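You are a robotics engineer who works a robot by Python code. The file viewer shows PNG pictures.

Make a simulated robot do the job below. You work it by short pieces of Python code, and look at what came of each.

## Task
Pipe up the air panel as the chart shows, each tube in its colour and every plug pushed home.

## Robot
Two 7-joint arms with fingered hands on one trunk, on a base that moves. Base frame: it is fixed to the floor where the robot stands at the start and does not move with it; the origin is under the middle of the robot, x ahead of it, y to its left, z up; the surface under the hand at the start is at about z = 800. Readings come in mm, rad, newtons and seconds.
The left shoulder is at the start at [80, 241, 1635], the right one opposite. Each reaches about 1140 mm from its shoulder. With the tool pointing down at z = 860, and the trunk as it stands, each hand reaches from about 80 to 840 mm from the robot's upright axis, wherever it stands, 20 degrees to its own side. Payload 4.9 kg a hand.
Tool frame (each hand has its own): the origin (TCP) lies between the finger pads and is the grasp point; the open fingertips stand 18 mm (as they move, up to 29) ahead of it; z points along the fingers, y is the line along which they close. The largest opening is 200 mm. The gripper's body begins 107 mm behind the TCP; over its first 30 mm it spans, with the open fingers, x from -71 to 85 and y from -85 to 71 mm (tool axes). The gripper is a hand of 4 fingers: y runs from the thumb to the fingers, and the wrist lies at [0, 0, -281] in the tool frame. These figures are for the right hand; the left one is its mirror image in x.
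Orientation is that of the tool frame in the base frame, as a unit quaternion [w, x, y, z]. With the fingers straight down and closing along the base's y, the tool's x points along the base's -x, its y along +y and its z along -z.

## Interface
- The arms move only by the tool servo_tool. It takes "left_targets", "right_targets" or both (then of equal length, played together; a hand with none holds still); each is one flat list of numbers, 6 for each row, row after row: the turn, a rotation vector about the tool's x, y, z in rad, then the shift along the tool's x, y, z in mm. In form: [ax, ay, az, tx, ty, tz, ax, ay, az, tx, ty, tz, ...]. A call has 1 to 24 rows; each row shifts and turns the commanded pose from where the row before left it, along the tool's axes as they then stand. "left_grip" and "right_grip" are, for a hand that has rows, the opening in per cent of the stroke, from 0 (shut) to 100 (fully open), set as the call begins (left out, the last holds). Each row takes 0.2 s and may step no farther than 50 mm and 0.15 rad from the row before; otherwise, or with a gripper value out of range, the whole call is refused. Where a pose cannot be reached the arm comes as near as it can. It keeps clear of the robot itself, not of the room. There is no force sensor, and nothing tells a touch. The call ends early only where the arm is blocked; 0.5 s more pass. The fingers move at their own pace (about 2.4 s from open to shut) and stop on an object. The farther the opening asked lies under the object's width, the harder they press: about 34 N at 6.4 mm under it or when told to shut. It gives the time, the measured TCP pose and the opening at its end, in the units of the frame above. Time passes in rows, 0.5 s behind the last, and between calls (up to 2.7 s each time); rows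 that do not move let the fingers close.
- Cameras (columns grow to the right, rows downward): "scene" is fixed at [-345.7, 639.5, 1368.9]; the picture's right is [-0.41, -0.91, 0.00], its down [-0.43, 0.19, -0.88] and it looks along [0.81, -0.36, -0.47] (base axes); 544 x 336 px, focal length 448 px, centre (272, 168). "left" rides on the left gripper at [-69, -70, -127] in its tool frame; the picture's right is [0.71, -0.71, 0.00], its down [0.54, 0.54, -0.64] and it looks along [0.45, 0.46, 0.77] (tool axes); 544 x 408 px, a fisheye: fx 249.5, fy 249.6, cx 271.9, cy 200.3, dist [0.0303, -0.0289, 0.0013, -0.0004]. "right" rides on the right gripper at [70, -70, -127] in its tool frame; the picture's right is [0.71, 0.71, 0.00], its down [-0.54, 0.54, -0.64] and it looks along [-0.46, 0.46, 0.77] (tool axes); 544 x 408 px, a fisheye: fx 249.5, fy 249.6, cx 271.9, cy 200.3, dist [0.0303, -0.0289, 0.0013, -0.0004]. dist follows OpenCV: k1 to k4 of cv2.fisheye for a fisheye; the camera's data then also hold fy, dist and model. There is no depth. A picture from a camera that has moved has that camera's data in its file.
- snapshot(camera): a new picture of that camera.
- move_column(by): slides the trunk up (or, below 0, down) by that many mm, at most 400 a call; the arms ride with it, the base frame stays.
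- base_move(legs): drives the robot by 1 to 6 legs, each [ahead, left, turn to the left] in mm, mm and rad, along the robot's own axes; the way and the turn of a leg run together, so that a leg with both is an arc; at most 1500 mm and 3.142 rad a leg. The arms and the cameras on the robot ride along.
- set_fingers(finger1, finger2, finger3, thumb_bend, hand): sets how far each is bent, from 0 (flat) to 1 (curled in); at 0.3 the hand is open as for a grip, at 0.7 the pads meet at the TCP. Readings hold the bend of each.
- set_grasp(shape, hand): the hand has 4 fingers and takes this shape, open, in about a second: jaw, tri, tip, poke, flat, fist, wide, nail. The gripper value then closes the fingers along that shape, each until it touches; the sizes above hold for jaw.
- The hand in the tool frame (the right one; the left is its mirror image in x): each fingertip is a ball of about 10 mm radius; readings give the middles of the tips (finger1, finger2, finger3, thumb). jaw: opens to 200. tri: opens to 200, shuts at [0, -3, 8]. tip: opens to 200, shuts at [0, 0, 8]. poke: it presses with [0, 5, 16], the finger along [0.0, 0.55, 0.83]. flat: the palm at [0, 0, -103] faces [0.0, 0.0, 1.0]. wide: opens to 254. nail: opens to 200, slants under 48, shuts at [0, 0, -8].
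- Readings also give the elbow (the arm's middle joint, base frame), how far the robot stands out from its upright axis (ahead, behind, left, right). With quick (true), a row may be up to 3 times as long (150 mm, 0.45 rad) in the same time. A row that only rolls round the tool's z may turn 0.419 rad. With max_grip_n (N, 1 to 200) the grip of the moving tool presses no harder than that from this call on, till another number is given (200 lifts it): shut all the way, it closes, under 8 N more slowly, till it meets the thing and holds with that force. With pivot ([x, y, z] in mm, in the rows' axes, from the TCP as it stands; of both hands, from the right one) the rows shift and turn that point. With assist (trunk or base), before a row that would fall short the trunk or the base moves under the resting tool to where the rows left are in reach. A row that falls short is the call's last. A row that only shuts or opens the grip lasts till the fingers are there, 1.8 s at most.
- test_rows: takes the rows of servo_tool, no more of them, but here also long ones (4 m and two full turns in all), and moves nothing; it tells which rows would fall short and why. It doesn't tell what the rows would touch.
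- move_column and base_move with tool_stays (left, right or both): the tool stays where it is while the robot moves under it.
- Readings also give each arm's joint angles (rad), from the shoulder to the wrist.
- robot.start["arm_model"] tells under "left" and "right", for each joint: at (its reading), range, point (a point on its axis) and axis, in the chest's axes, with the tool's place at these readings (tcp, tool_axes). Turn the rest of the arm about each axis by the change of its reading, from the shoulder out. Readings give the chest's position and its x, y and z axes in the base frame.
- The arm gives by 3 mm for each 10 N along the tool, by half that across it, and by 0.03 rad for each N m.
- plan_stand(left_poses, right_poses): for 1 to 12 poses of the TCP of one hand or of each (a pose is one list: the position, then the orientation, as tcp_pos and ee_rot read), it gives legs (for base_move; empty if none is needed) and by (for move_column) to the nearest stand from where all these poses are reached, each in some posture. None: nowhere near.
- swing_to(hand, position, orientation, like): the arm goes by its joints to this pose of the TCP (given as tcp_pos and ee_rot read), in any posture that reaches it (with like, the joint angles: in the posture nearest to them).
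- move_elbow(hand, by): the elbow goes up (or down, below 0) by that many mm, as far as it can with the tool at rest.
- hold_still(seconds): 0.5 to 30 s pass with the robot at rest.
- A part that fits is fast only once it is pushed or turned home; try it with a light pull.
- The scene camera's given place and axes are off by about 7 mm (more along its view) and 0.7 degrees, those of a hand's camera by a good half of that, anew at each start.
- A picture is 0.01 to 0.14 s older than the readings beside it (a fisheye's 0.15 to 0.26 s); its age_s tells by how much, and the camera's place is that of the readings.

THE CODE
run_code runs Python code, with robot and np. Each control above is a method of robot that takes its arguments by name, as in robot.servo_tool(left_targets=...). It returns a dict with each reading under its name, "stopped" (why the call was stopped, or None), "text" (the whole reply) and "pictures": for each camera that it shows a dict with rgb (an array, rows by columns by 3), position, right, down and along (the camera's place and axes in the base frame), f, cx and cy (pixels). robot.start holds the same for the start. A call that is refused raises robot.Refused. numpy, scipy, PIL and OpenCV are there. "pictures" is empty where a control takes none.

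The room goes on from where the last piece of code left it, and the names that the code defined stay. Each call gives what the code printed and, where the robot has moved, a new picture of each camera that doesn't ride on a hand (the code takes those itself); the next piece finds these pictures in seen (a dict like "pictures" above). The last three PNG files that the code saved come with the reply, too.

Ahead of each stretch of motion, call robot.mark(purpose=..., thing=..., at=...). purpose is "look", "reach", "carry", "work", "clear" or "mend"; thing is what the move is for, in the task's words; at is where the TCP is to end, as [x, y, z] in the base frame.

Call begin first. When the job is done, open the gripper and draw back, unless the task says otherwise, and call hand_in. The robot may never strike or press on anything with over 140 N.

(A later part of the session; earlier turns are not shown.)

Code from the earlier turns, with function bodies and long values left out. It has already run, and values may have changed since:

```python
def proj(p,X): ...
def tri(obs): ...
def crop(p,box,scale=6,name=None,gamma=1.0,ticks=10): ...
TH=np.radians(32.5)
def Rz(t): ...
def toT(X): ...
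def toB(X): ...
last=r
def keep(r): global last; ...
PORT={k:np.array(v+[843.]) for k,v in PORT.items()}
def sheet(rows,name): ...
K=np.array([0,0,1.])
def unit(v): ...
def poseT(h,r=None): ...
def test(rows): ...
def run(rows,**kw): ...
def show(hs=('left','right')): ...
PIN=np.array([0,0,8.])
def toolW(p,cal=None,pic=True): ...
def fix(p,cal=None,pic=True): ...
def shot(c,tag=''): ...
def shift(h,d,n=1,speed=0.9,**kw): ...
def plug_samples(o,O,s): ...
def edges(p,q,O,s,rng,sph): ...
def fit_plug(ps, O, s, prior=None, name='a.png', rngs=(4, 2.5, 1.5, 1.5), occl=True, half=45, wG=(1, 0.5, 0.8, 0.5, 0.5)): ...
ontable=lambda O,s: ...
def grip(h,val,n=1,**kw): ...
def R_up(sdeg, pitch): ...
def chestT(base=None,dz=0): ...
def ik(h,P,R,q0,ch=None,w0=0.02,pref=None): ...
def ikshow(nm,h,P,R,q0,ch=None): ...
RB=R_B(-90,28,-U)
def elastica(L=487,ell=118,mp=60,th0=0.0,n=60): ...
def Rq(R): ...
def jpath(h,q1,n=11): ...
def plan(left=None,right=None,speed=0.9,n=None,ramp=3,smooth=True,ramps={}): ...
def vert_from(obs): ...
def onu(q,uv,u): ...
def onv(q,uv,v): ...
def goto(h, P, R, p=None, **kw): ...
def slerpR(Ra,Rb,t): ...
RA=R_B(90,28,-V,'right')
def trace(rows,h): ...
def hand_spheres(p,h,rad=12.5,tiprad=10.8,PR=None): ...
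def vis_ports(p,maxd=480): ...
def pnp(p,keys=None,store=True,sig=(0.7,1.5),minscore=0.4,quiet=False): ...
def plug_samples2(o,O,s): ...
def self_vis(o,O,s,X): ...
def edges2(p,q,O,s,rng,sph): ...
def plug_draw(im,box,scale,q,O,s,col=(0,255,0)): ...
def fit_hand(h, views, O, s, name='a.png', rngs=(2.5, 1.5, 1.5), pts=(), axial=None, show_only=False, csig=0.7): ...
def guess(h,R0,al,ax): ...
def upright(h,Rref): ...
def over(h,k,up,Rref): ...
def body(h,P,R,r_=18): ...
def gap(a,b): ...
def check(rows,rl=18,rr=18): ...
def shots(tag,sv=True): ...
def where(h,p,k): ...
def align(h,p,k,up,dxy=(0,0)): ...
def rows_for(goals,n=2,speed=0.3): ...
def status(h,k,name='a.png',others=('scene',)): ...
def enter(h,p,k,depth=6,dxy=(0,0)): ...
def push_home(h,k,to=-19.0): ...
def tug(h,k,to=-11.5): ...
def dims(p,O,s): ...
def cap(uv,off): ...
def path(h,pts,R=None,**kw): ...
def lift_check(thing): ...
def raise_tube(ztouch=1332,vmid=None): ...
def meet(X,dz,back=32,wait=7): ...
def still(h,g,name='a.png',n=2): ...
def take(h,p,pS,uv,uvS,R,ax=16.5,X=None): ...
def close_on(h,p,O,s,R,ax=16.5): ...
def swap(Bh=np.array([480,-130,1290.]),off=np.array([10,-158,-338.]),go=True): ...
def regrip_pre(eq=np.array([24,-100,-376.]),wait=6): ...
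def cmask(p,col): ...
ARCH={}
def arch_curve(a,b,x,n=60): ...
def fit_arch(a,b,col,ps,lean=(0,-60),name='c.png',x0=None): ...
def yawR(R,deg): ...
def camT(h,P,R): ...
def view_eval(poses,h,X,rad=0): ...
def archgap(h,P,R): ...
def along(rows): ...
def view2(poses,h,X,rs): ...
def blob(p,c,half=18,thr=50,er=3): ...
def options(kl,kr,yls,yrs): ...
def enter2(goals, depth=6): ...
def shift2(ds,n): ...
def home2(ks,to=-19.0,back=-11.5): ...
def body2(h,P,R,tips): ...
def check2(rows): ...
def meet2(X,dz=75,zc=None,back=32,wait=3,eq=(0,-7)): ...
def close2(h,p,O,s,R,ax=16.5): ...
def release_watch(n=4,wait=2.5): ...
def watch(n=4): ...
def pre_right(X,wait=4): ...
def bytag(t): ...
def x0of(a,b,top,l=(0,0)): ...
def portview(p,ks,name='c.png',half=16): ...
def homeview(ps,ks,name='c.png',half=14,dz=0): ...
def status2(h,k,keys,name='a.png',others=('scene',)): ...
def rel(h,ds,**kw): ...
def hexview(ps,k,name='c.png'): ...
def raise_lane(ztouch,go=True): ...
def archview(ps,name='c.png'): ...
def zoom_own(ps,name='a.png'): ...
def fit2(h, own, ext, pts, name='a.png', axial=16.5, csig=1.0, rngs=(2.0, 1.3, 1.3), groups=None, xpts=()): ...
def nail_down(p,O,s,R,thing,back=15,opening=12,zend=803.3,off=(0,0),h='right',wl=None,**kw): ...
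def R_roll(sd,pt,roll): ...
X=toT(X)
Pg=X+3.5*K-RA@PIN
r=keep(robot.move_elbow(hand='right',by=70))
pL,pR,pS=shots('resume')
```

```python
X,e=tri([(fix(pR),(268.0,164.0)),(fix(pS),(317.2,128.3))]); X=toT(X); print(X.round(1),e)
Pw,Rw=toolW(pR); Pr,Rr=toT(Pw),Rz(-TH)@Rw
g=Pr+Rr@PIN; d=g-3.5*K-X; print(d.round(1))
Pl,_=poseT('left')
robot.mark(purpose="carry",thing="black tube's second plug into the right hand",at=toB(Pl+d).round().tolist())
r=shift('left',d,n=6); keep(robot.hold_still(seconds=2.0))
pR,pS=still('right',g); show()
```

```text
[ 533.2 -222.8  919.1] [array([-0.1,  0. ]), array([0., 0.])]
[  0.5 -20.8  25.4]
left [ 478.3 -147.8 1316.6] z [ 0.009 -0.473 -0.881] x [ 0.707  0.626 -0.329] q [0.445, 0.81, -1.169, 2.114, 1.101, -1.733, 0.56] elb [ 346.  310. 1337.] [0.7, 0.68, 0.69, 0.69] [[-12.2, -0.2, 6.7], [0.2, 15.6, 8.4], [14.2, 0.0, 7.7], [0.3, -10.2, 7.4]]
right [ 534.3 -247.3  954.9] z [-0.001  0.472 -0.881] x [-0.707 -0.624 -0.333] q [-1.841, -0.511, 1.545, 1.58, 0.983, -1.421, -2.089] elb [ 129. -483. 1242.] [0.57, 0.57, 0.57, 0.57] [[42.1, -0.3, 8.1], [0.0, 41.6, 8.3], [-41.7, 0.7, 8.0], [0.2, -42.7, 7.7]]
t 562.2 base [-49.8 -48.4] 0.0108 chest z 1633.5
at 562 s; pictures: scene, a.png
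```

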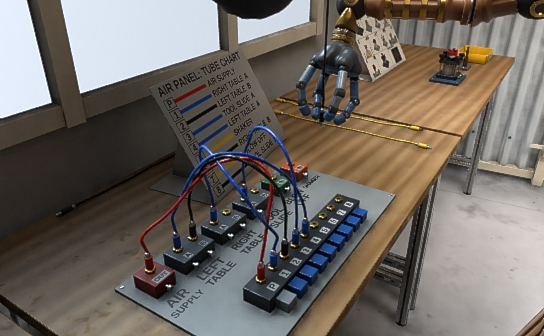

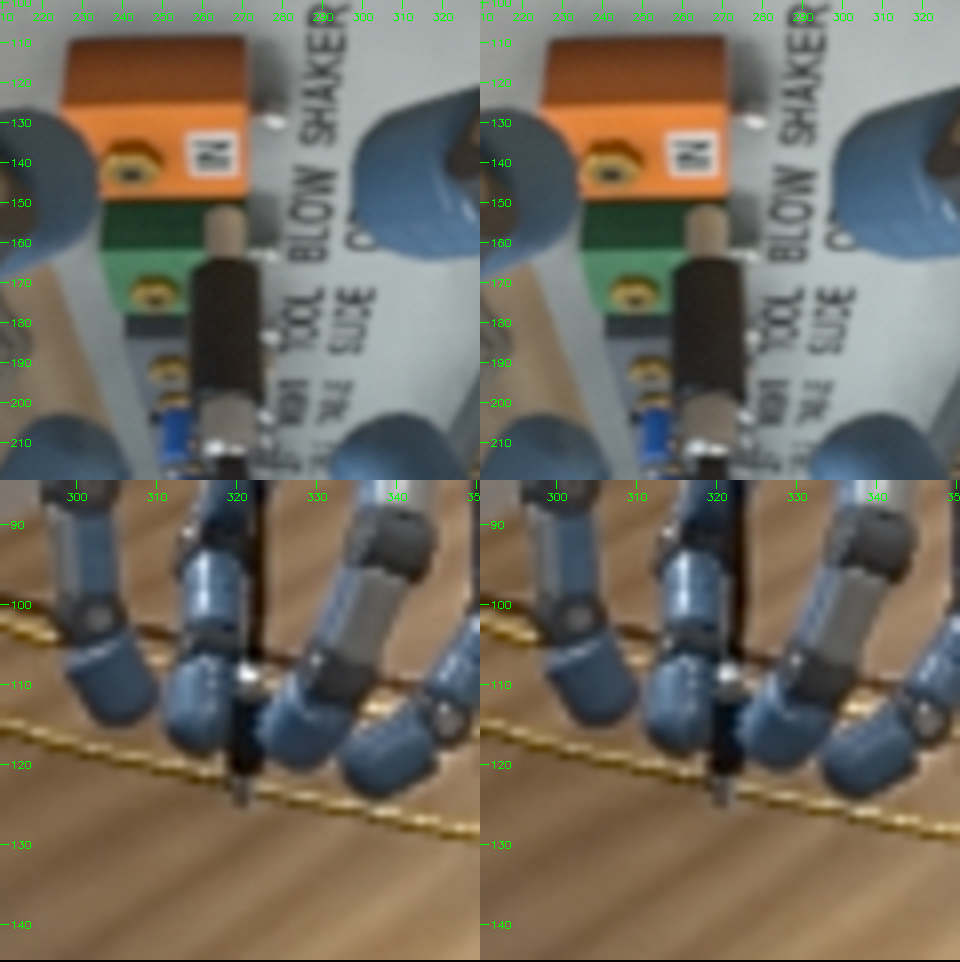

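```python
X,e=tri([(fix(pR),(266.3,183.0)),(fix(pS),(321.2,116.2))]); X=toT(X); print(X.round(1),e,(X+3.5*K-g).round(1))
O,s=take('right',pR,pS,None,None,RA,X=X)
print((O-s*16.5-g).round(1))
```

```text
[ 533.7 -242.4  945.6] [array([ 0.2, -0.1]), array([-0.1, -0. ])] [-0.   1.2  1.1]
plug O [ 533.8  -243.68  933.61] s [ 0.027 -0.088 -0.996] sd [0.12 0.57 0.31] [2.2 0.9] n [36, 32] cost 20.3
[-0.3  1.4  2. ]
at 562 s; pictures: a.png
```

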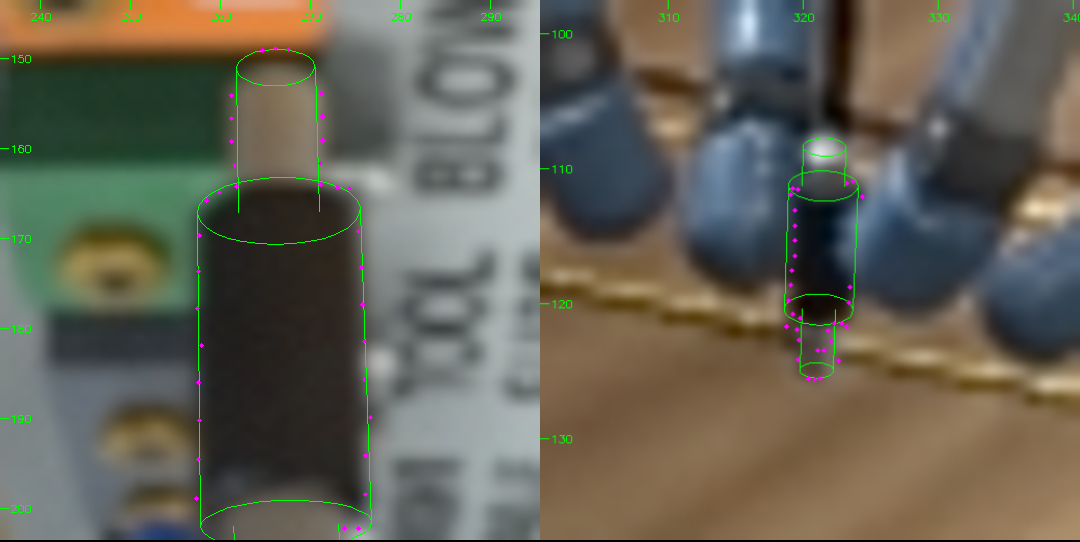

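```python
robot.mark(purpose="reach",thing="the black tube's second plug",at=toB(Pr).round().tolist())
Rl=poseT('left')[1]
r=run({'left':np.array([np.r_[0,0,0,Rl.T@np.array([0.2,-1.3,-1.8])],np.zeros(6)]),'right':np.zeros((2,6))},right_grip=20,max_grip_n=32)
r=grip('right',0); print(last['right_gripper_width'],last['right_fingertips'])
pR=shot('right','held'); pS=shot('scene','held'); pL=shot('left','held')
fit_hand('right',[(pR,pR),(pS,pR)],np.array([2.0,-2.2,23.6]),unit([0.13,-0.15,0.98]),name='b.png',axial=16.5)
zoom_own([(pR,(240,160,300,220)),(pL,(235,160,295,220))],'a.png')
```

```text
8.6 [[15.2, 0.0, 8.1], [0.4, 13.6, 8.1], [-14.3, -0.9, 9.8], [0.1, -14.6, 8.2]]
right O [ 3.03 -3.9  24.03] s [ 0.157 -0.191  0.969] tilt 14.3 tip [ 5.07 -6.39 36.63] sd tip [0.34 0.36 0.44] sd ang [0.6 0.6] axial 16.1 off [-0.1  0.3  0.1] n [39, 35]
at 565 s; pictures: scene, b.png, a.png
```

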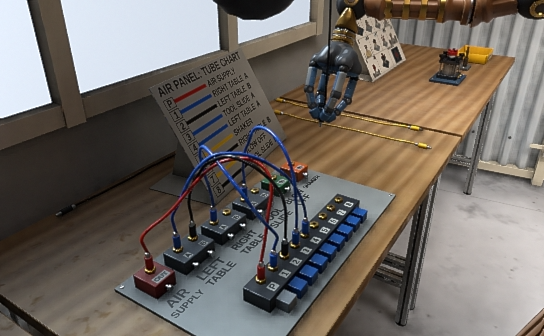

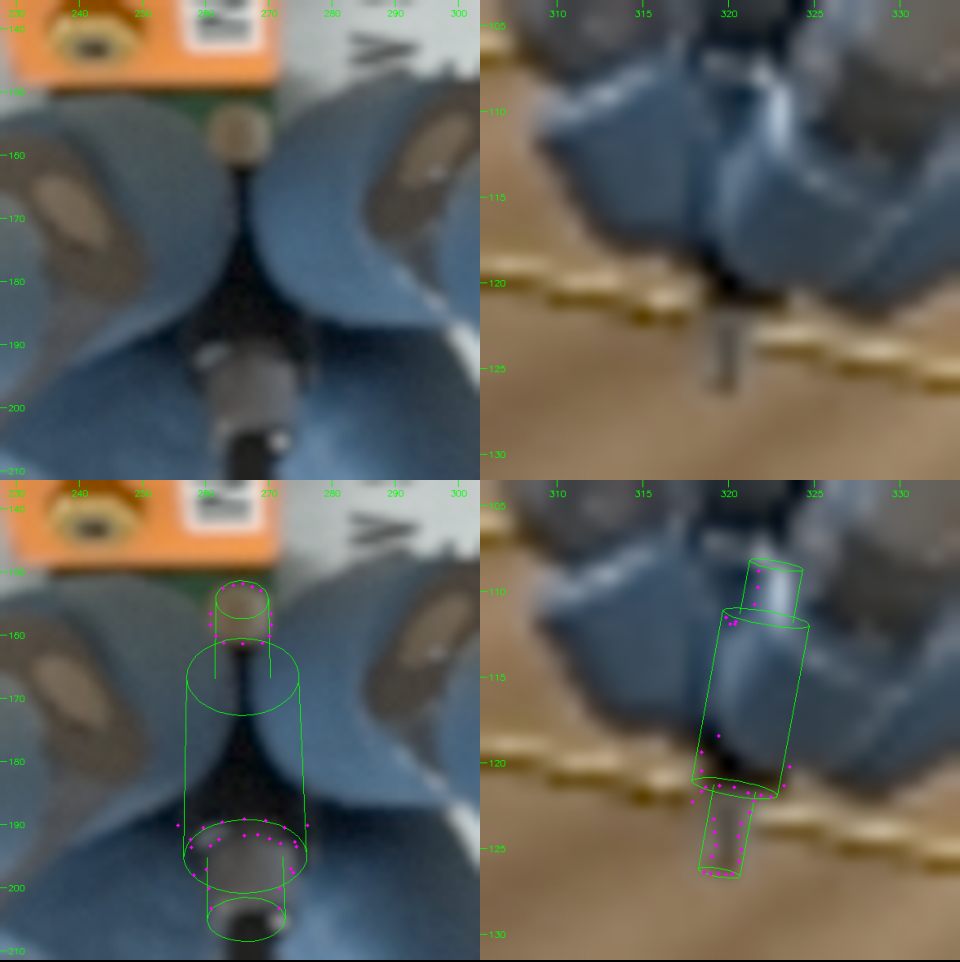

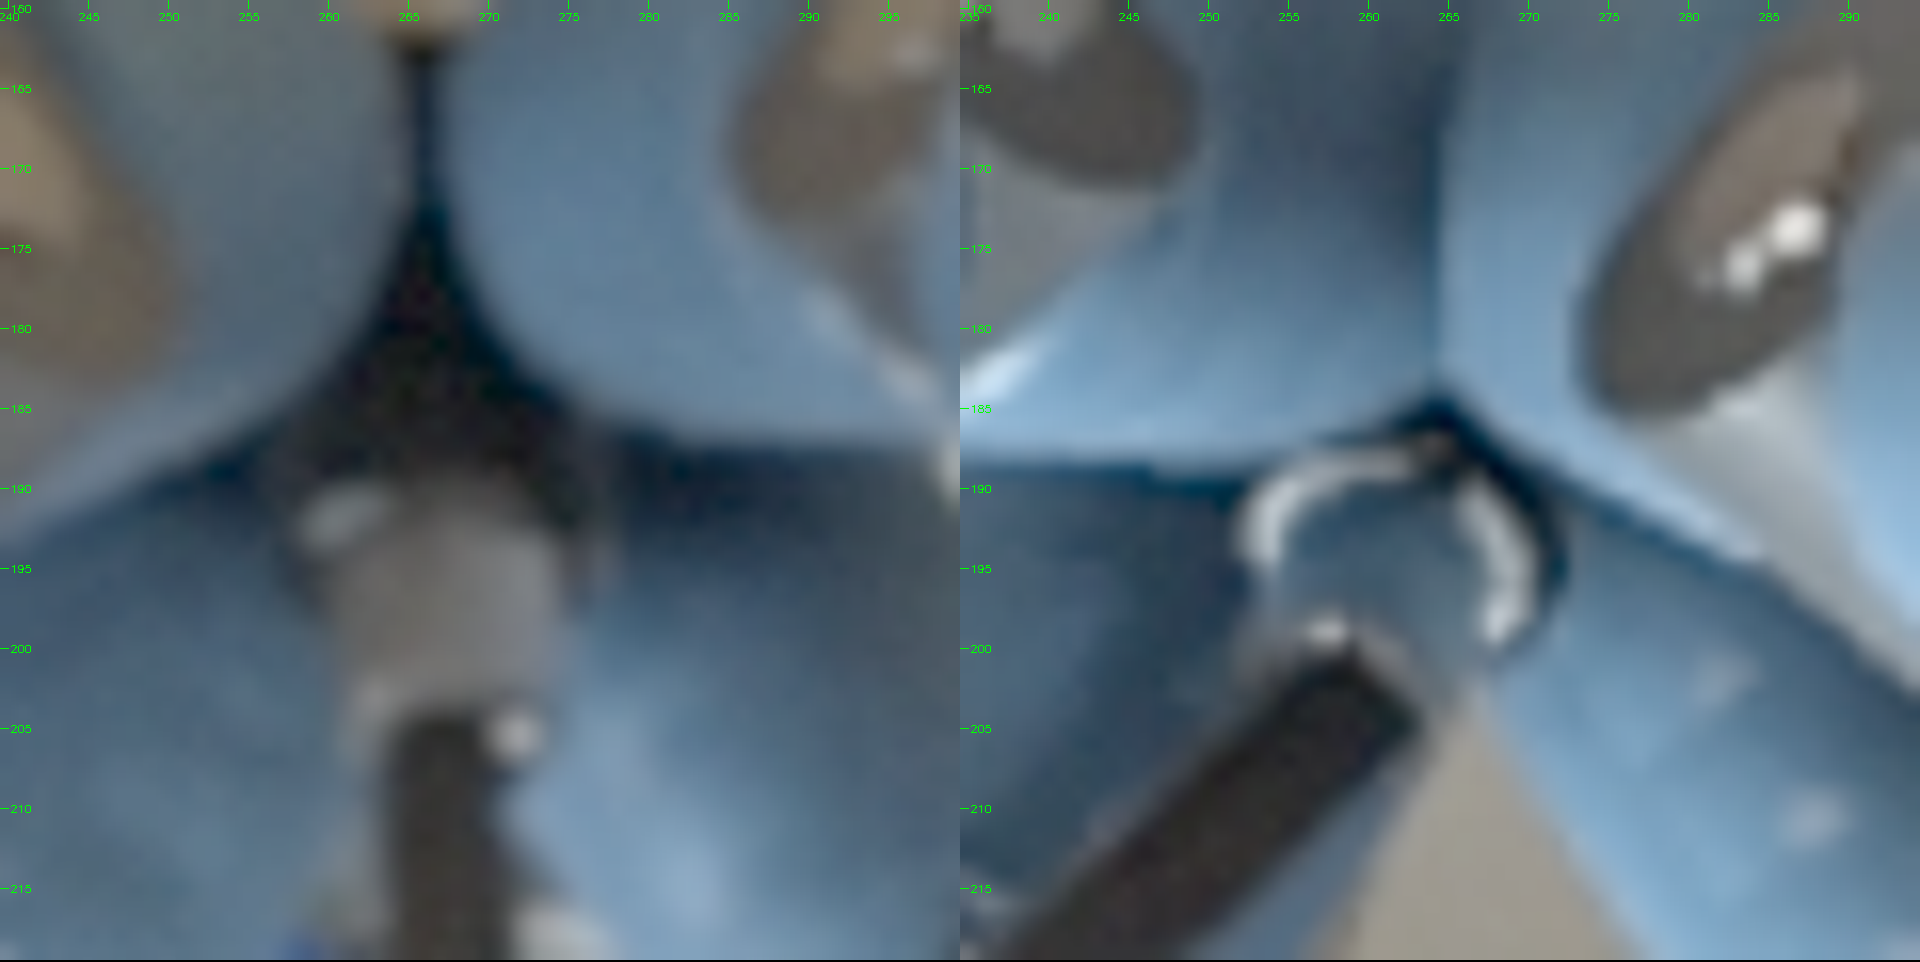

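```python
fit2('left',pL,[],[(-26,(261.3,195.3),.4),(-34,(258.7,202.3),.4)],name='a.png')
fit2('right',pR,[(pS,pR)],[(-26,(267.2,195.0),.5),(-34,(267.2,205.0),.4),(13,(265.6,156.0),.6)],groups=[(1,4)],name='b.png')
print({k:v.round(0).tolist() for k,v in PORT.items()})
for k,A in ARCH.items(): print(k,A[::max(1,len(A)//8)].round().tolist())
options('RB','6',[-70,-80,-90],[-55,-65,-80])
```

```text
left O [ 4.14  2.26 22.95] s [ 0.171 -0.073  0.983] tilt 10.7 tip [ 6.37  1.3  35.72] sd tip uvz [1.97 1.56 1.27] max 1.97 axial 15.7 off [-0.5 -0.7  0. ] n [] res [[0.1, -0.3], [-0.0, 0.2]]
right O [ 2.44 -3.11 24.32] s [ 0.124 -0.176  0.977] tilt 12.4 tip [ 4.06 -5.39 37.01] sd tip uvz [0.42 0.76 0.49] max 0.76 axial 16.1 off [ 0.  -0.2 -0. ] n [17] res [[-0.2, 0.2], [0.1, -0.1], [0.2, -0.2]]
{'P': [387.0, 246.0, 846.0], '1': [388.0, 208.0, 846.0], '2': [388.0, 170.0, 846.0], '3': [388.0, 132.0, 846.0], '4': [388.0, 94.0, 846.0], '5': [388.0, 56.0, 846.0], '6': [388.0, 18.0, 846.0], '7': [389.0, -20.0, 846.0], '8': [389.0, -58.0, 846.0], 'AS': [564.0, 332.0, 846.0], 'LA': [564.0, 262.0, 846.0], 'LB': [564.0, 221.0, 846.0], 'RA': [565.0, 158.0, 846.0], 'RB': [565.0, 116.0, 846.0], 'TA': [565.0, 53.0, 846.0], 'TB': [565.0, 11.0, 846.0], 'BO': [566.0, -63.0, 846.0], 'SH': [566.0, -148.0, 846.0]}
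('P', 'AS') [[387.0, 246.0, 880.0], [396.0, 212.0, 964.0], [435.0, 192.0, 1033.0], [492.0, 224.0, 1022.0], [542.0, 280.0, 964.0], [567.0, 324.0, 912.0], [568.0, 339.0, 895.0], [561.0, 334.0, 901.0], [562.0, 331.0, 893.0]]
('1', 'RA') [[388.0, 208.0, 880.0], [393.0, 210.0, 929.0], [412.0, 204.0, 992.0], [444.0, 191.0, 1042.0], [484.0, 177.0, 1066.0], [522.0, 167.0, 1060.0], [551.0, 164.0, 1026.0], [565.0, 163.0, 972.0], [565.0, 159.0, 907.0]]
('2', 'LB') [[388.0, 170.0, 880.0], [377.0, 178.0, 945.0], [379.0, 194.0, 1003.0], [408.0, 208.0, 1046.0], [454.0, 218.0, 1054.0], [500.0, 223.0, 1024.0], [534.0, 225.0, 978.0], [554.0, 223.0, 943.0], [563.0, 221.0, 913.0]]
('4', 'LA') [[388.0, 94.0, 880.0], [392.0, 104.0, 939.0], [409.0, 128.0, 992.0], [433.0, 157.0, 1028.0], [454.0, 184.0, 1048.0], [471.0, 206.0, 1052.0], [491.0, 225.0, 1042.0], [523.0, 244.0, 1010.0], [558.0, 260.0, 935.0]]
('3', 'TA') [[388.0, 132.0, 880.0], [392.0, 127.0, 969.0], [427.0, 127.0, 1047.0], [477.0, 141.0, 1052.0], [508.0, 157.0, 1026.0], [507.0, 161.0, 1019.0], [496.0, 142.0, 1033.0], [510.0, 101.0, 1021.0], [555.0, 59.0, 935.0]]
-70 -55 L sees R (304, 7, [95, 180]) R sees L (360, 8, [255, 264]) gap 110 [42, -14, 32, 31, 3] [129, 136, 110, 36, 59]
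-70 -65 L sees R (304, 6, [95, 180]) R sees L (360, 8, [279, 263]) gap 111 [42, -14, 32, 31, 3] [126, 133, 111, 37, 57]
-70 -80 L sees R (304, 5, [95, 180]) R sees L (356, -7, [316, 258]) gap 111 [42, -14, 32, 31, 3] [122, 129, 115, 42, 54]
-80 -55 L sees R (313, 6, [110, 205]) R sees L (360, 8, [255, 264]) gap 108 [55, -10, 46, 44, 3] [129, 136, 110, 36, 59]
-80 -65 L sees R (313, 6, [110, 205]) R sees L (360, 8, [279, 263]) gap 109 [55, -10, 46, 44, 3] [126, 133, 111, 37, 57]
-80 -80 L sees R (313, 5, [110, 205]) R sees L (356, -7, [316, 258]) gap 109 [55, -10, 46, 44, 3] [122, 129, 115, 42, 54]
-90 -55 L sees R (321, -3, [127, 228]) R sees L (360, 7, [255, 264]) gap 105 [70, -7, 59, 58, -2] [129, 136, 110, 36, 59]
-90 -65 L sees R (321, -3, [127, 228]) R sees L (360, 7, [279, 263]) gap 107 [70, -7, 59, 58, -2] [126, 133, 111, 37, 57]
-90 -80 L sees R (321, -3, [127, 228]) R sees L (356, -7, [316, 258]) gap 107 [70, -7, 59, 58, -2] [122, 129, 115, 42, 54]
at 565 s; pictures: a.png, b.png
```

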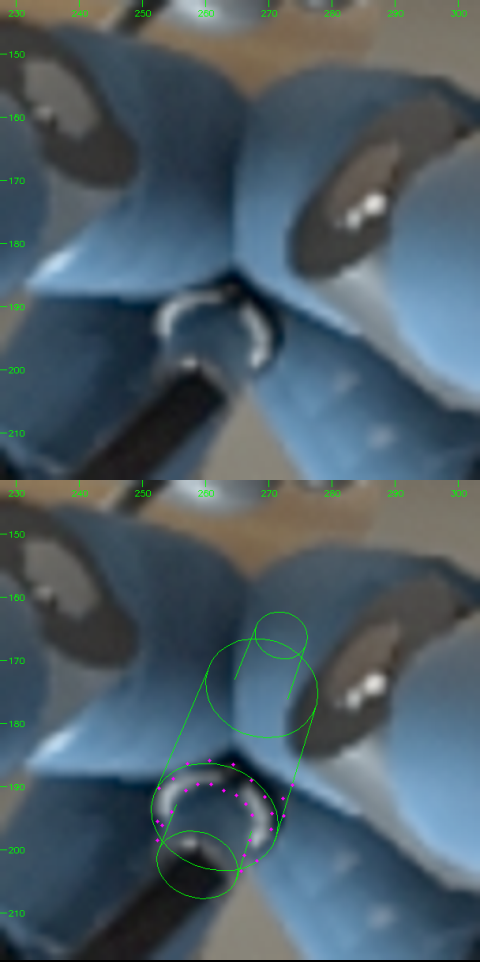

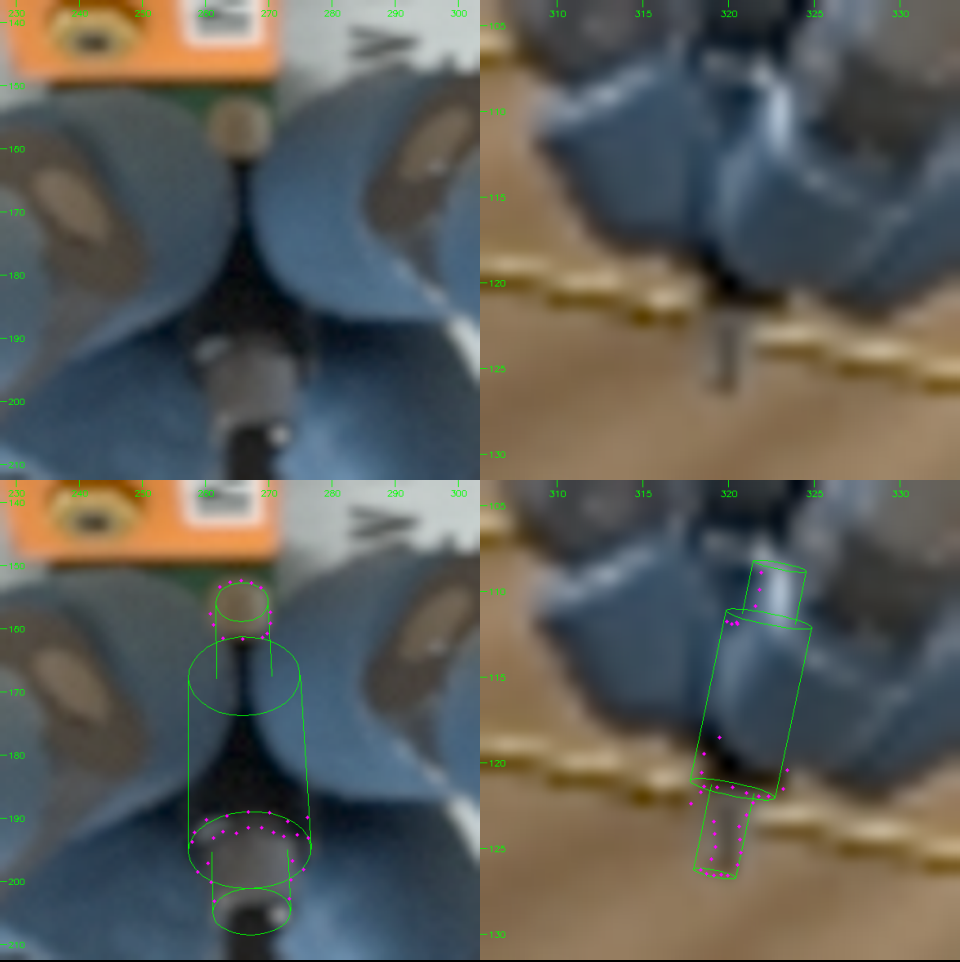

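```python
CH=np.array([[653+(712-653)*a+(792-653)*b,60+(-350-60)*a+30*b,800+263*b] for a in np.linspace(0,1,40) for b in np.linspace(0,1,30)])
def chartgap(h,P,R):
    S_=body(h,P,R,13); return round((np.linalg.norm(S_[:,None,:3]-CH[None],axis=2)-S_[:,None,3]).min())
def chartalong(rows):
    for h in rows: print(h,'chart gap',[chartgap(h,*a) for a in trace(rows,h)][::2])
PLo,RLo=over('left','RB',22,yawR(RB,-78)); PRo,RRo=over('right','6',20,yawR(RA,-60))
print(PLo.round(),PRo.round(),RLo[:,2].round(2),RRo[:,2].round(2))
R0l=poseT('left')[1]; R0r=poseT('right')[1]
wl=[(np.array([540,-40,1230.]),slerpR(R0l,RLo,0.4)),(np.array([600,75,1100.]),slerpR(R0l,RLo,0.85)),(np.array([605,108,980.]),RLo),(PLo+[8,0,28],RLo),(PLo,RLo)]
wr=[(np.array([470,-190,965.]),slerpR(R0r,RRo,0.3)),(np.array([405,-70,955.]),slerpR(R0r,RRo,0.75)),(PRo+[0,-12,22],RRo),(PRo,RRo)]
rows=plan(left=wl,right=wr,speed=0.75,ramp=3); check(rows); along(rows); chartalong(rows); test(rows)
```

```text
[567. 119. 904.] [387.  17. 903.] [-0.18  0.03 -0.98] [ 0.17  0.14 -0.98]
dist [372, 350, 325, 308, 300, 296, 282, 260, 237, 208] gap [176, 170, 163, 158, 165, 171, 170, 159, 140, 111]
left arch gap [341, 304, 256, 211, 168, 125, 83, 43, 13, -7]
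right arch gap [276, 264, 247, 228, 206, 179, 142, 103, 61, 39]
left chart gap [384, 353, 309, 265, 219, 176, 140, 106, 91, 93]
right chart gap [186, 207, 227, 242, 254, 264, 270, 272, 267, 255]
20 rows; every row is in reach
left fingertips at the last pose, as now bent (base frame): [[401.0, 405.0, 900.0], [413.0, 389.0, 898.0], [426.0, 405.0, 895.0], [412.0, 415.0, 897.0]]
right fingertips at the last pose, as now bent (base frame): [[305.0, 220.0, 892.0], [314.0, 236.0, 896.0], [330.0, 228.0, 896.0], [322.0, 211.0, 892.0]]
at 565 s; pictures: scene
```

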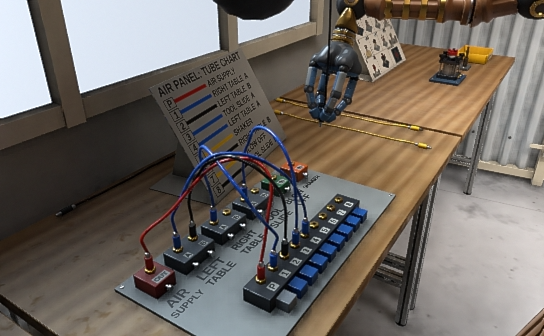

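```python
robot.mark(purpose="carry",thing="black tube from port 6 to RIGHT TABLE B",at=toB(PRo).round().tolist())
r=run(rows); print(r.get('stopped')); show()
keep(robot.hold_still(seconds=0.5))
pL,pR,pS=shots('over 6 RB')
```

```text
None
left [567.6 119.5 904.6] z [-0.188  0.031 -0.982] x [ 0.832 -0.526 -0.176] q [0.62, 0.826, -1.67, 1.237, 0.977, -1.433, -1.393] elb [ 314.  353. 1328.] [0.7, 0.68, 0.69, 0.69] [[-11.5, -1.1, 7.0], [0.2, 15.6, 8.4], [14.2, 0.0, 7.7], [0.1, -9.4, 6.9]]
right [387.8  16.4 902.2] z [ 0.163  0.132 -0.978] x [-0.954  0.275 -0.122] q [-1.367, -0.136, 0.583, 1.765, 0.047, -1.436, -0.497] elb [  47. -316. 1188.] [0.69, 0.69, 0.69, 0.68] [[13.7, -0.7, 6.6], [0.3, 13.4, 8.5], [-12.2, -0.5, 7.9], [0.9, -13.8, 7.3]]
t 569.8 base [-49.8 -48.4] 0.0108 chest z 1634.7
at 570 s; pictures: scene, left.png, right.png, scene.png
```

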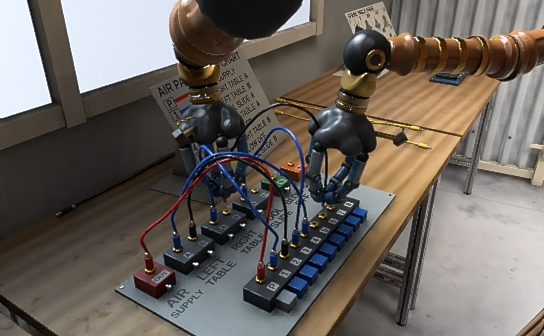

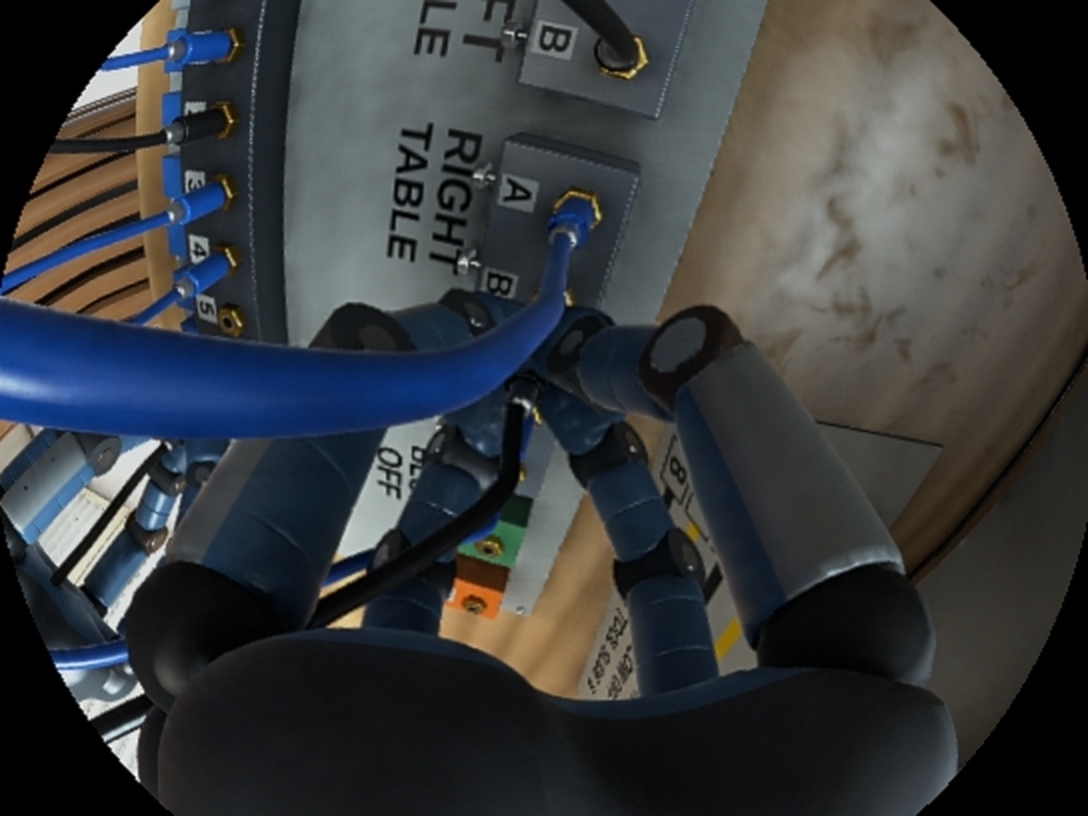

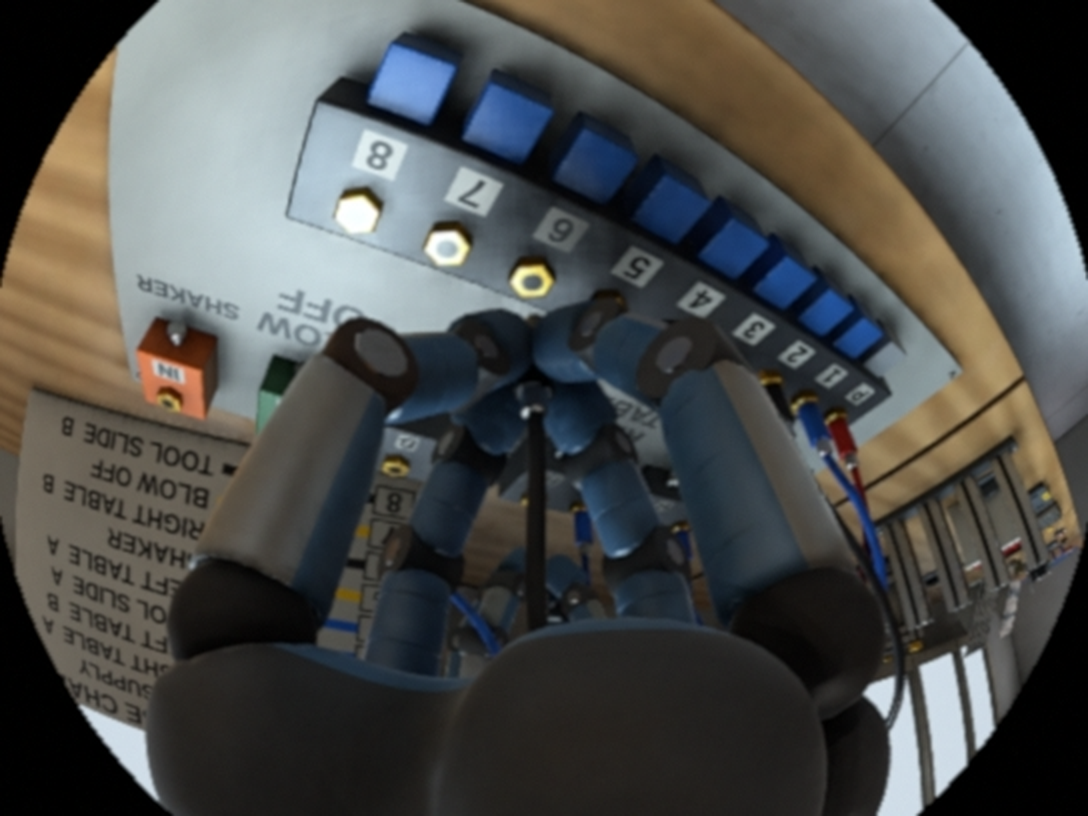

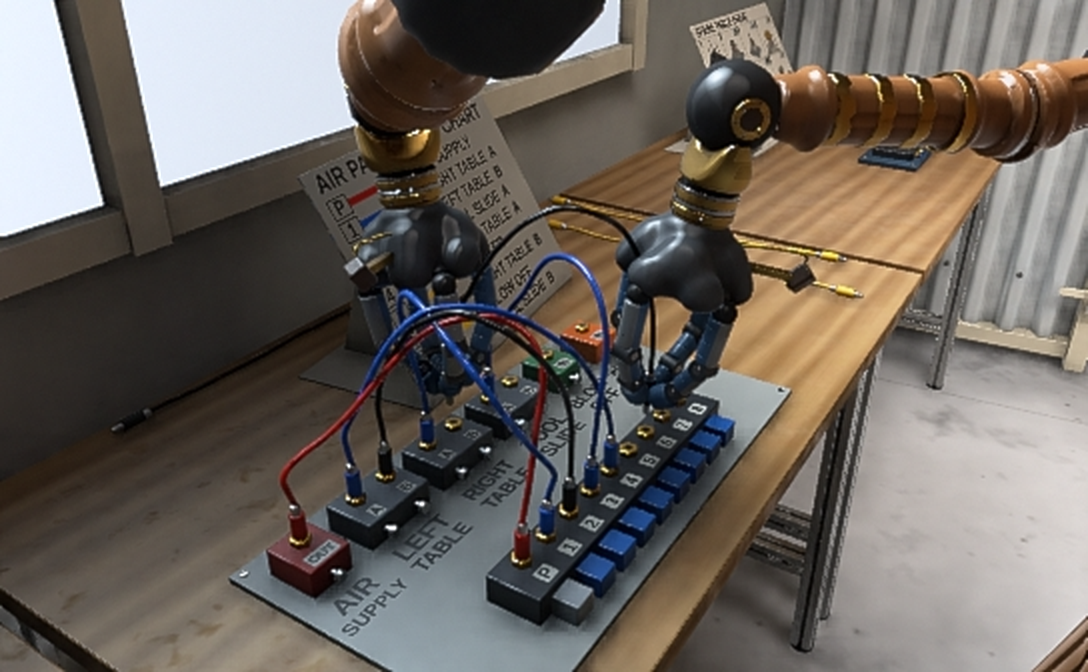

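```python
pnp(pR,keys=['8','7','6','SH','TB'],minscore=0.02); pnp(pL,keys=['5','BO','SH'],minscore=0.02)
portview(pR,['8','7','6'],'c.png')
zoom_own([(pR,(240,150,300,215)),(pL,(235,155,295,220))],'a.png')
c1=proj(fix(pS),toB(PORT['6']+K*25)).astype(int); c2=proj(fix(pS),toB(PORT['RB']+K*25)).astype(int)
sheet([[crop(pS,(c[0]-18,c[1]-18,c[0]+18,c[1]+18),22,None,0.55,ticks=2) for c in (c1,c2)]],'b.png')
```

```text
pnp 425 right [-0.65  0.35  0.08] [ 0.5 -0.   0.5] {'7': 0.25, '6': 0.11, 'SH': 0.05, 'TB': 0.19}
pnp 424 left [ 0.7   0.38 -0.19] [0.8 0.9 1.5] {'5': 0.13, 'BO': 0.11, 'SH': 0.56}
8 [178.01 107.33]
7 [223.4 124. ]
6 [265.93 140.89]
at 570 s; pictures: c.png, a.png, b.png
```

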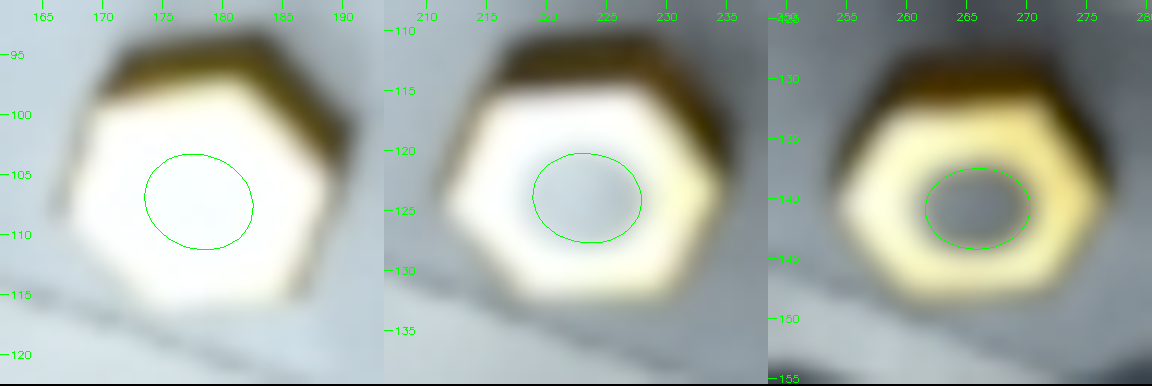

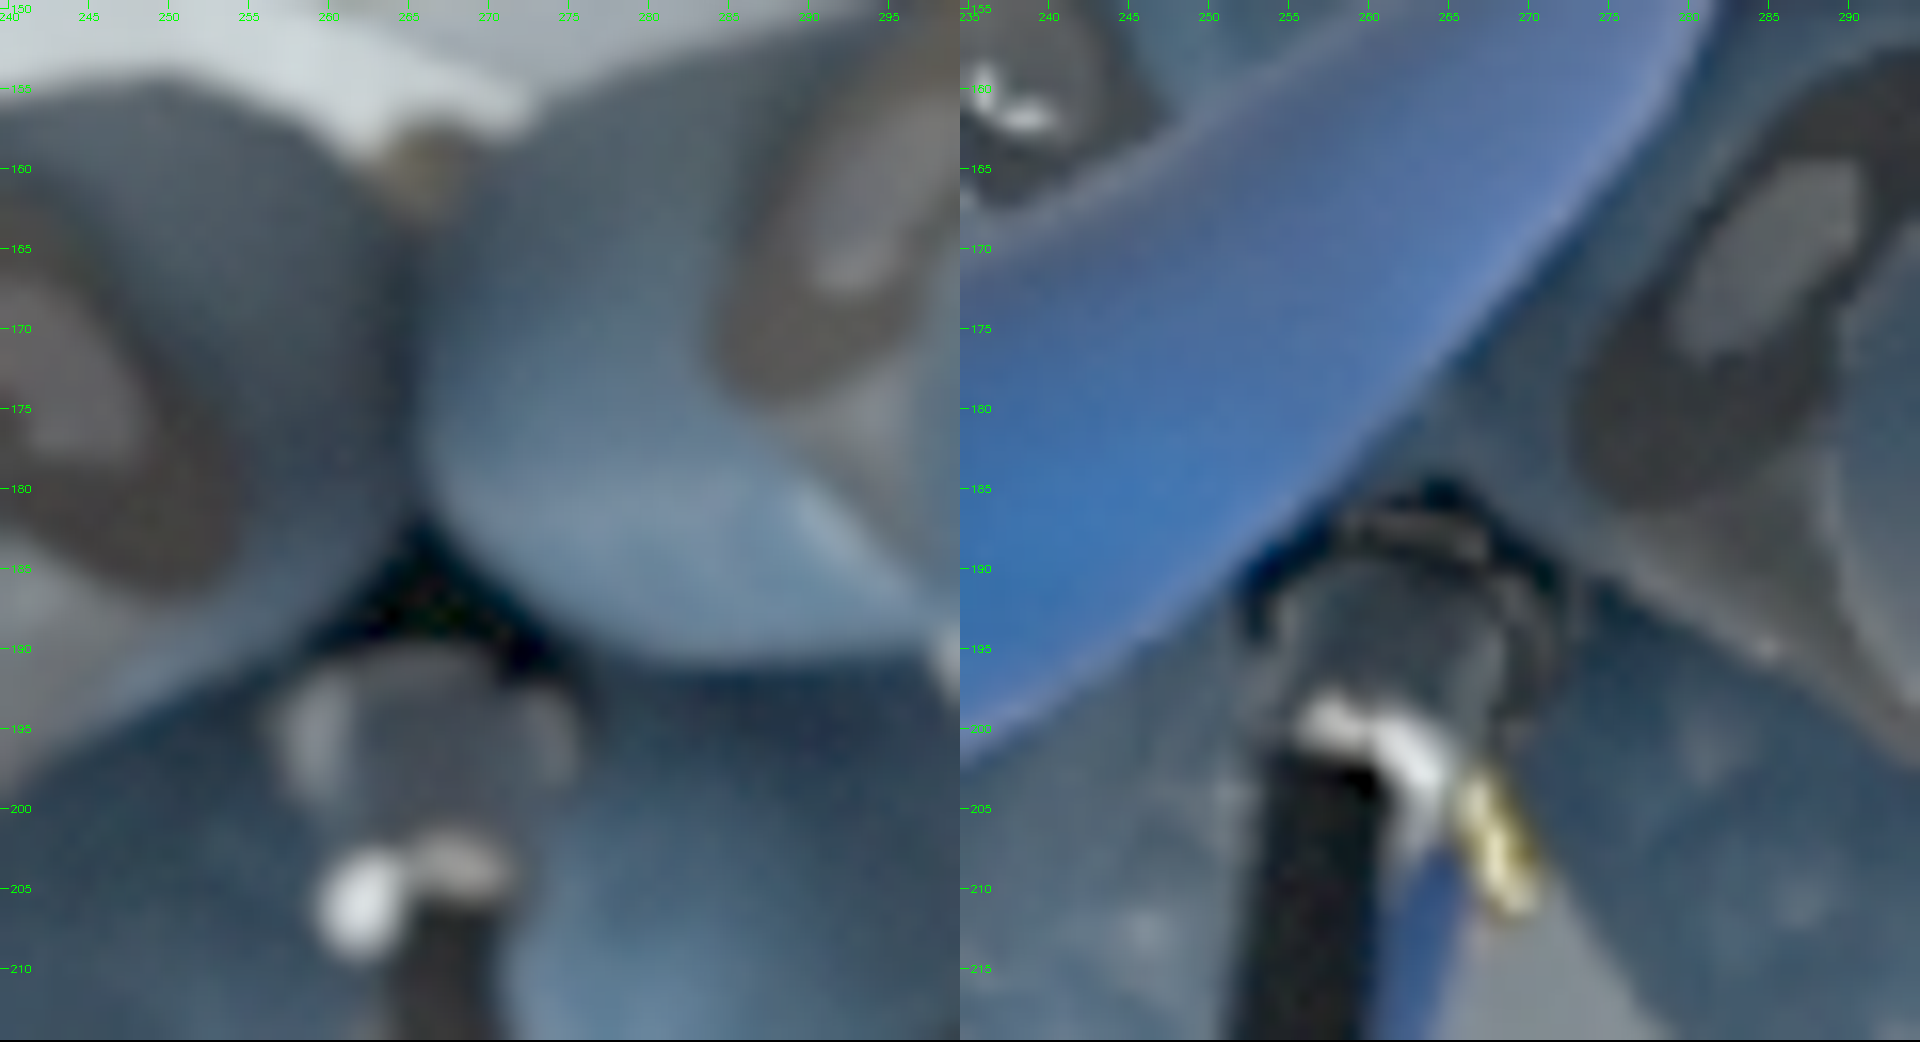

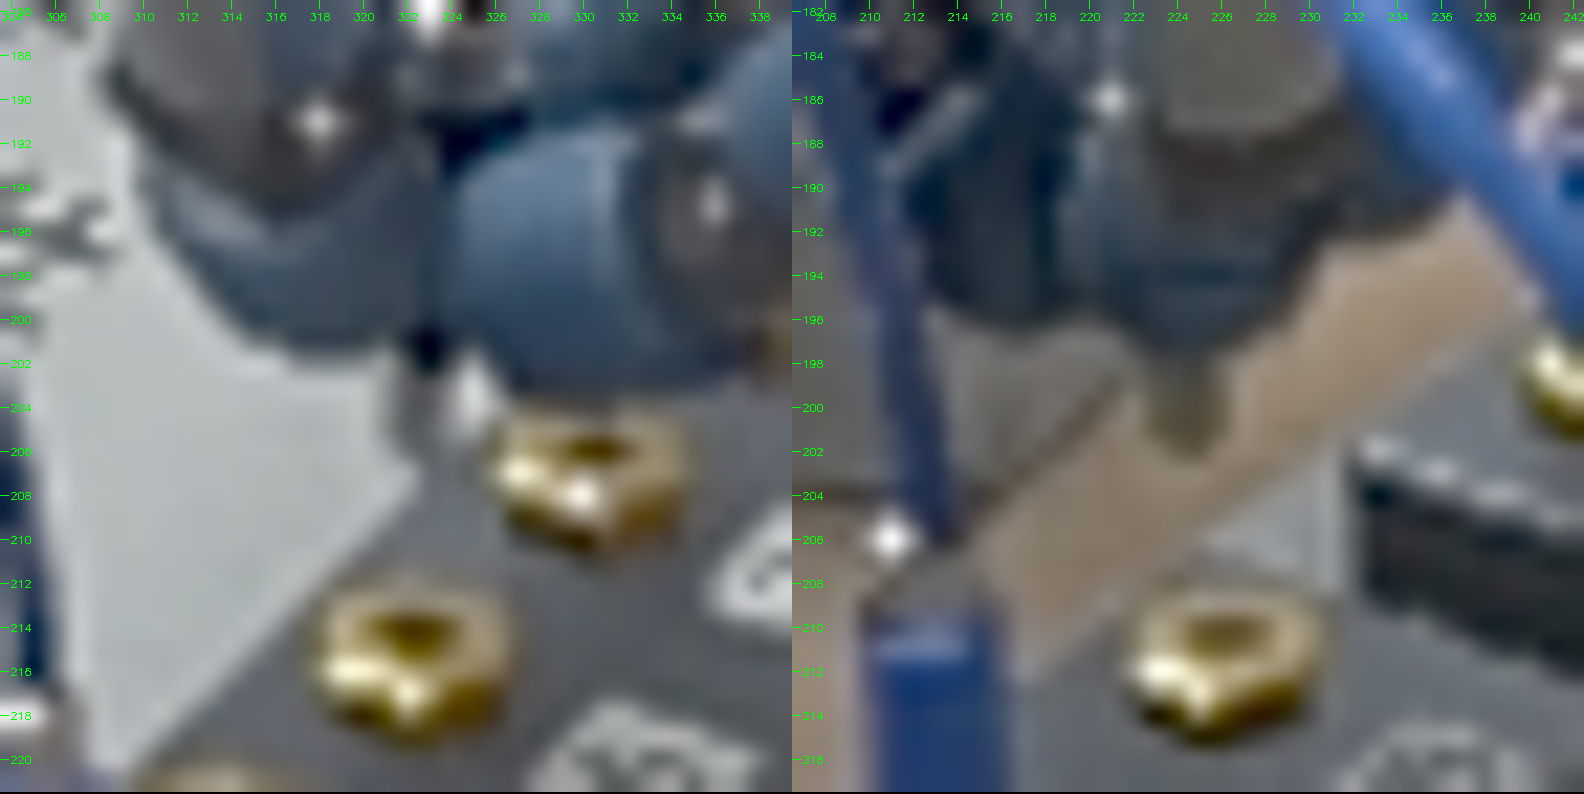

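```python
fit2('right',pR,[(pS,pR)],[(-26,(266.4,196.3),.35),(-34,(266.3,206.0),.35),(13,(266.3,160.5),.6)],groups=[(1,4)],name='a.png',axial=16.2)
where('right',pR,'6')
fit2('left',pL,[(pS,pL)],[(-26,(262.0,194.7),.4),(-34,(259.3,202.8),.4)],groups=[(1,4)],name='b.png')
where('left',pL,'RB')
```

```text
right O [ 1.6  -1.99 22.15] s [ 0.077 -0.098  0.992] tilt 7.1 tip [ 2.6  -3.27 35.05] sd tip uvz [0.49 0.45 0.62] max 0.51 axial 14.7 off [0.3 0.4 0. ] n [15] res [[-0.0, 0.3], [0.1, -0.3], [0.1, -0.6]]
right 6 tip-port [ 1.24  0.65 21.82] lean deg (u,v) [3.7 3.4]
left O [ 3.59  1.07 23.66] s [ 0.131 -0.117  0.984] tilt 10.1 tip [ 5.29 -0.45 36.46] sd tip uvz [1.01 1.15 0.82] max 1.4 axial 16.4 off [-0.1  0.1  0. ] n [15] res [[-0.0, 0.0], [0.0, -0.0]]
left RB tip-port [ 1.18  2.17 22.27] lean deg (u,v) [-0.9  3.4]
at 570 s; pictures: a.png, b.png
```

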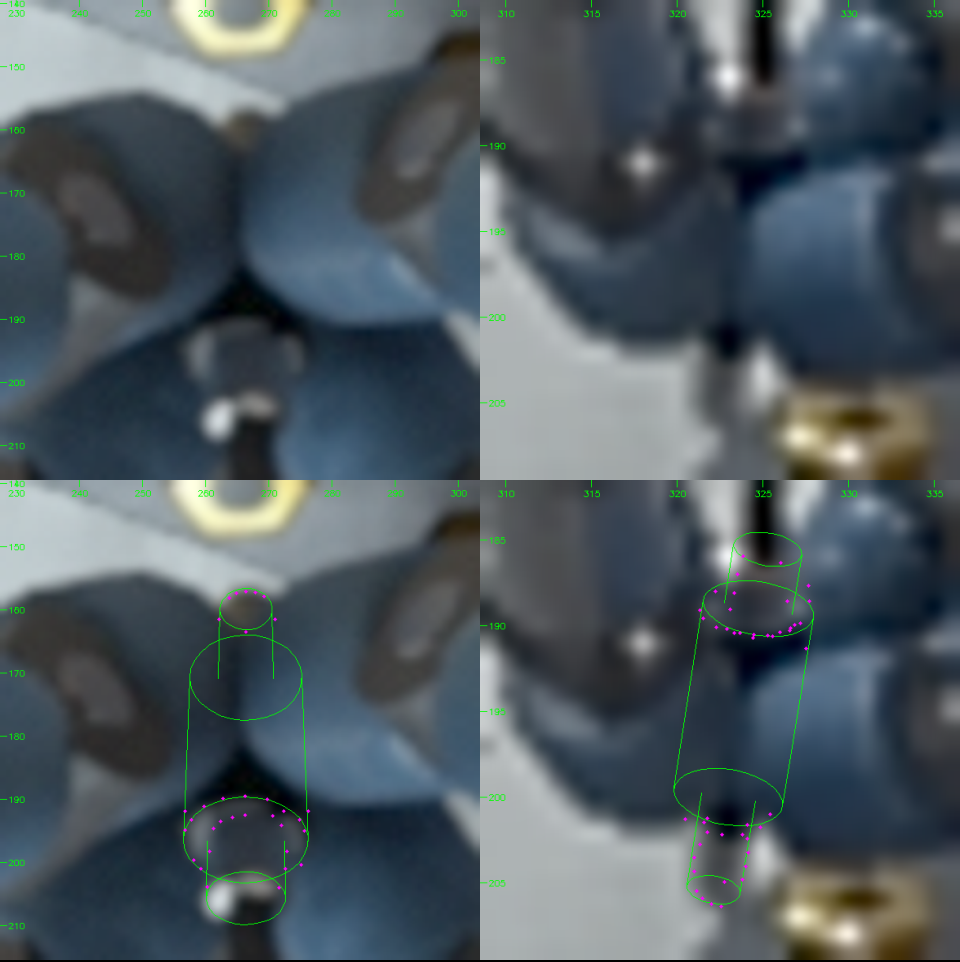

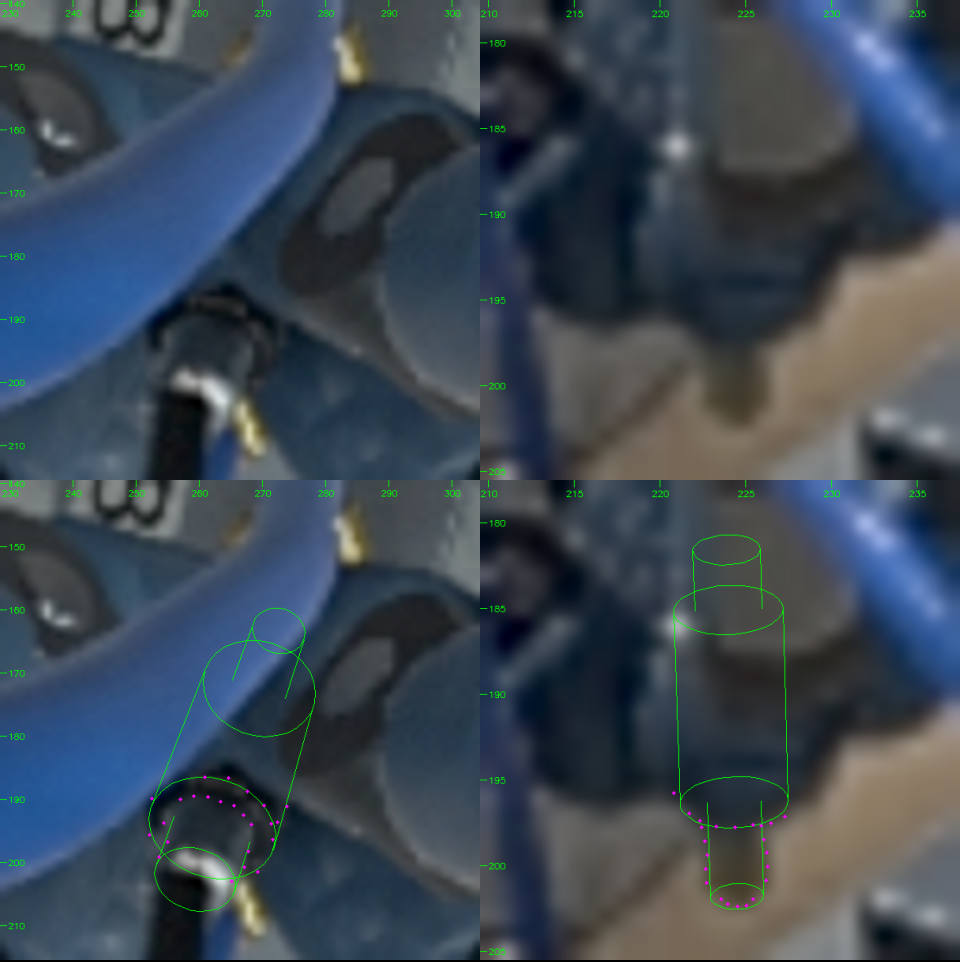

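```python
r=enter2({'right':(pR,'6')},depth=7); print(r.get('stopped')); show(('right',))
d=status2('right','6',['8','7','SH','TB'])
```

```text
None
right [388.6  17.6 875.6] z [ 0.101  0.079 -0.992] x [-0.958  0.277 -0.076] q [-1.347, -0.068, 0.602, 1.651, 0.024, -1.463, -0.539] elb [  52. -288. 1185.] [0.69, 0.69, 0.69, 0.68] [[13.7, -0.7, 6.6], [0.3, 13.4, 8.5], [-12.2, -0.5, 7.9], [0.9, -13.8, 7.3]]
t 571.8 base [-49.7 -48.5] 0.0108 chest z 1634.7
right 6 tip-port [ 0.23  0.47 -4.66] lean deg (u,v) [0.1 0.3]
pnp 427 right [ 0.03 -0.87  0.57] [ 0.4 -0.7  2. ] {'7': 0.29, 'SH': 0.03, 'TB': 0.41}
right 6 tip-port [ 0.29 -0.4  -4.1 ] lean deg (u,v) [0.2 0.3]
[[13.7, -0.7, 6.6], [0.3, 13.4, 8.5], [-12.2, -0.5, 7.9], [0.9, -13.8, 7.3]] 8.4
at 572 s; pictures: scene, a.png
```

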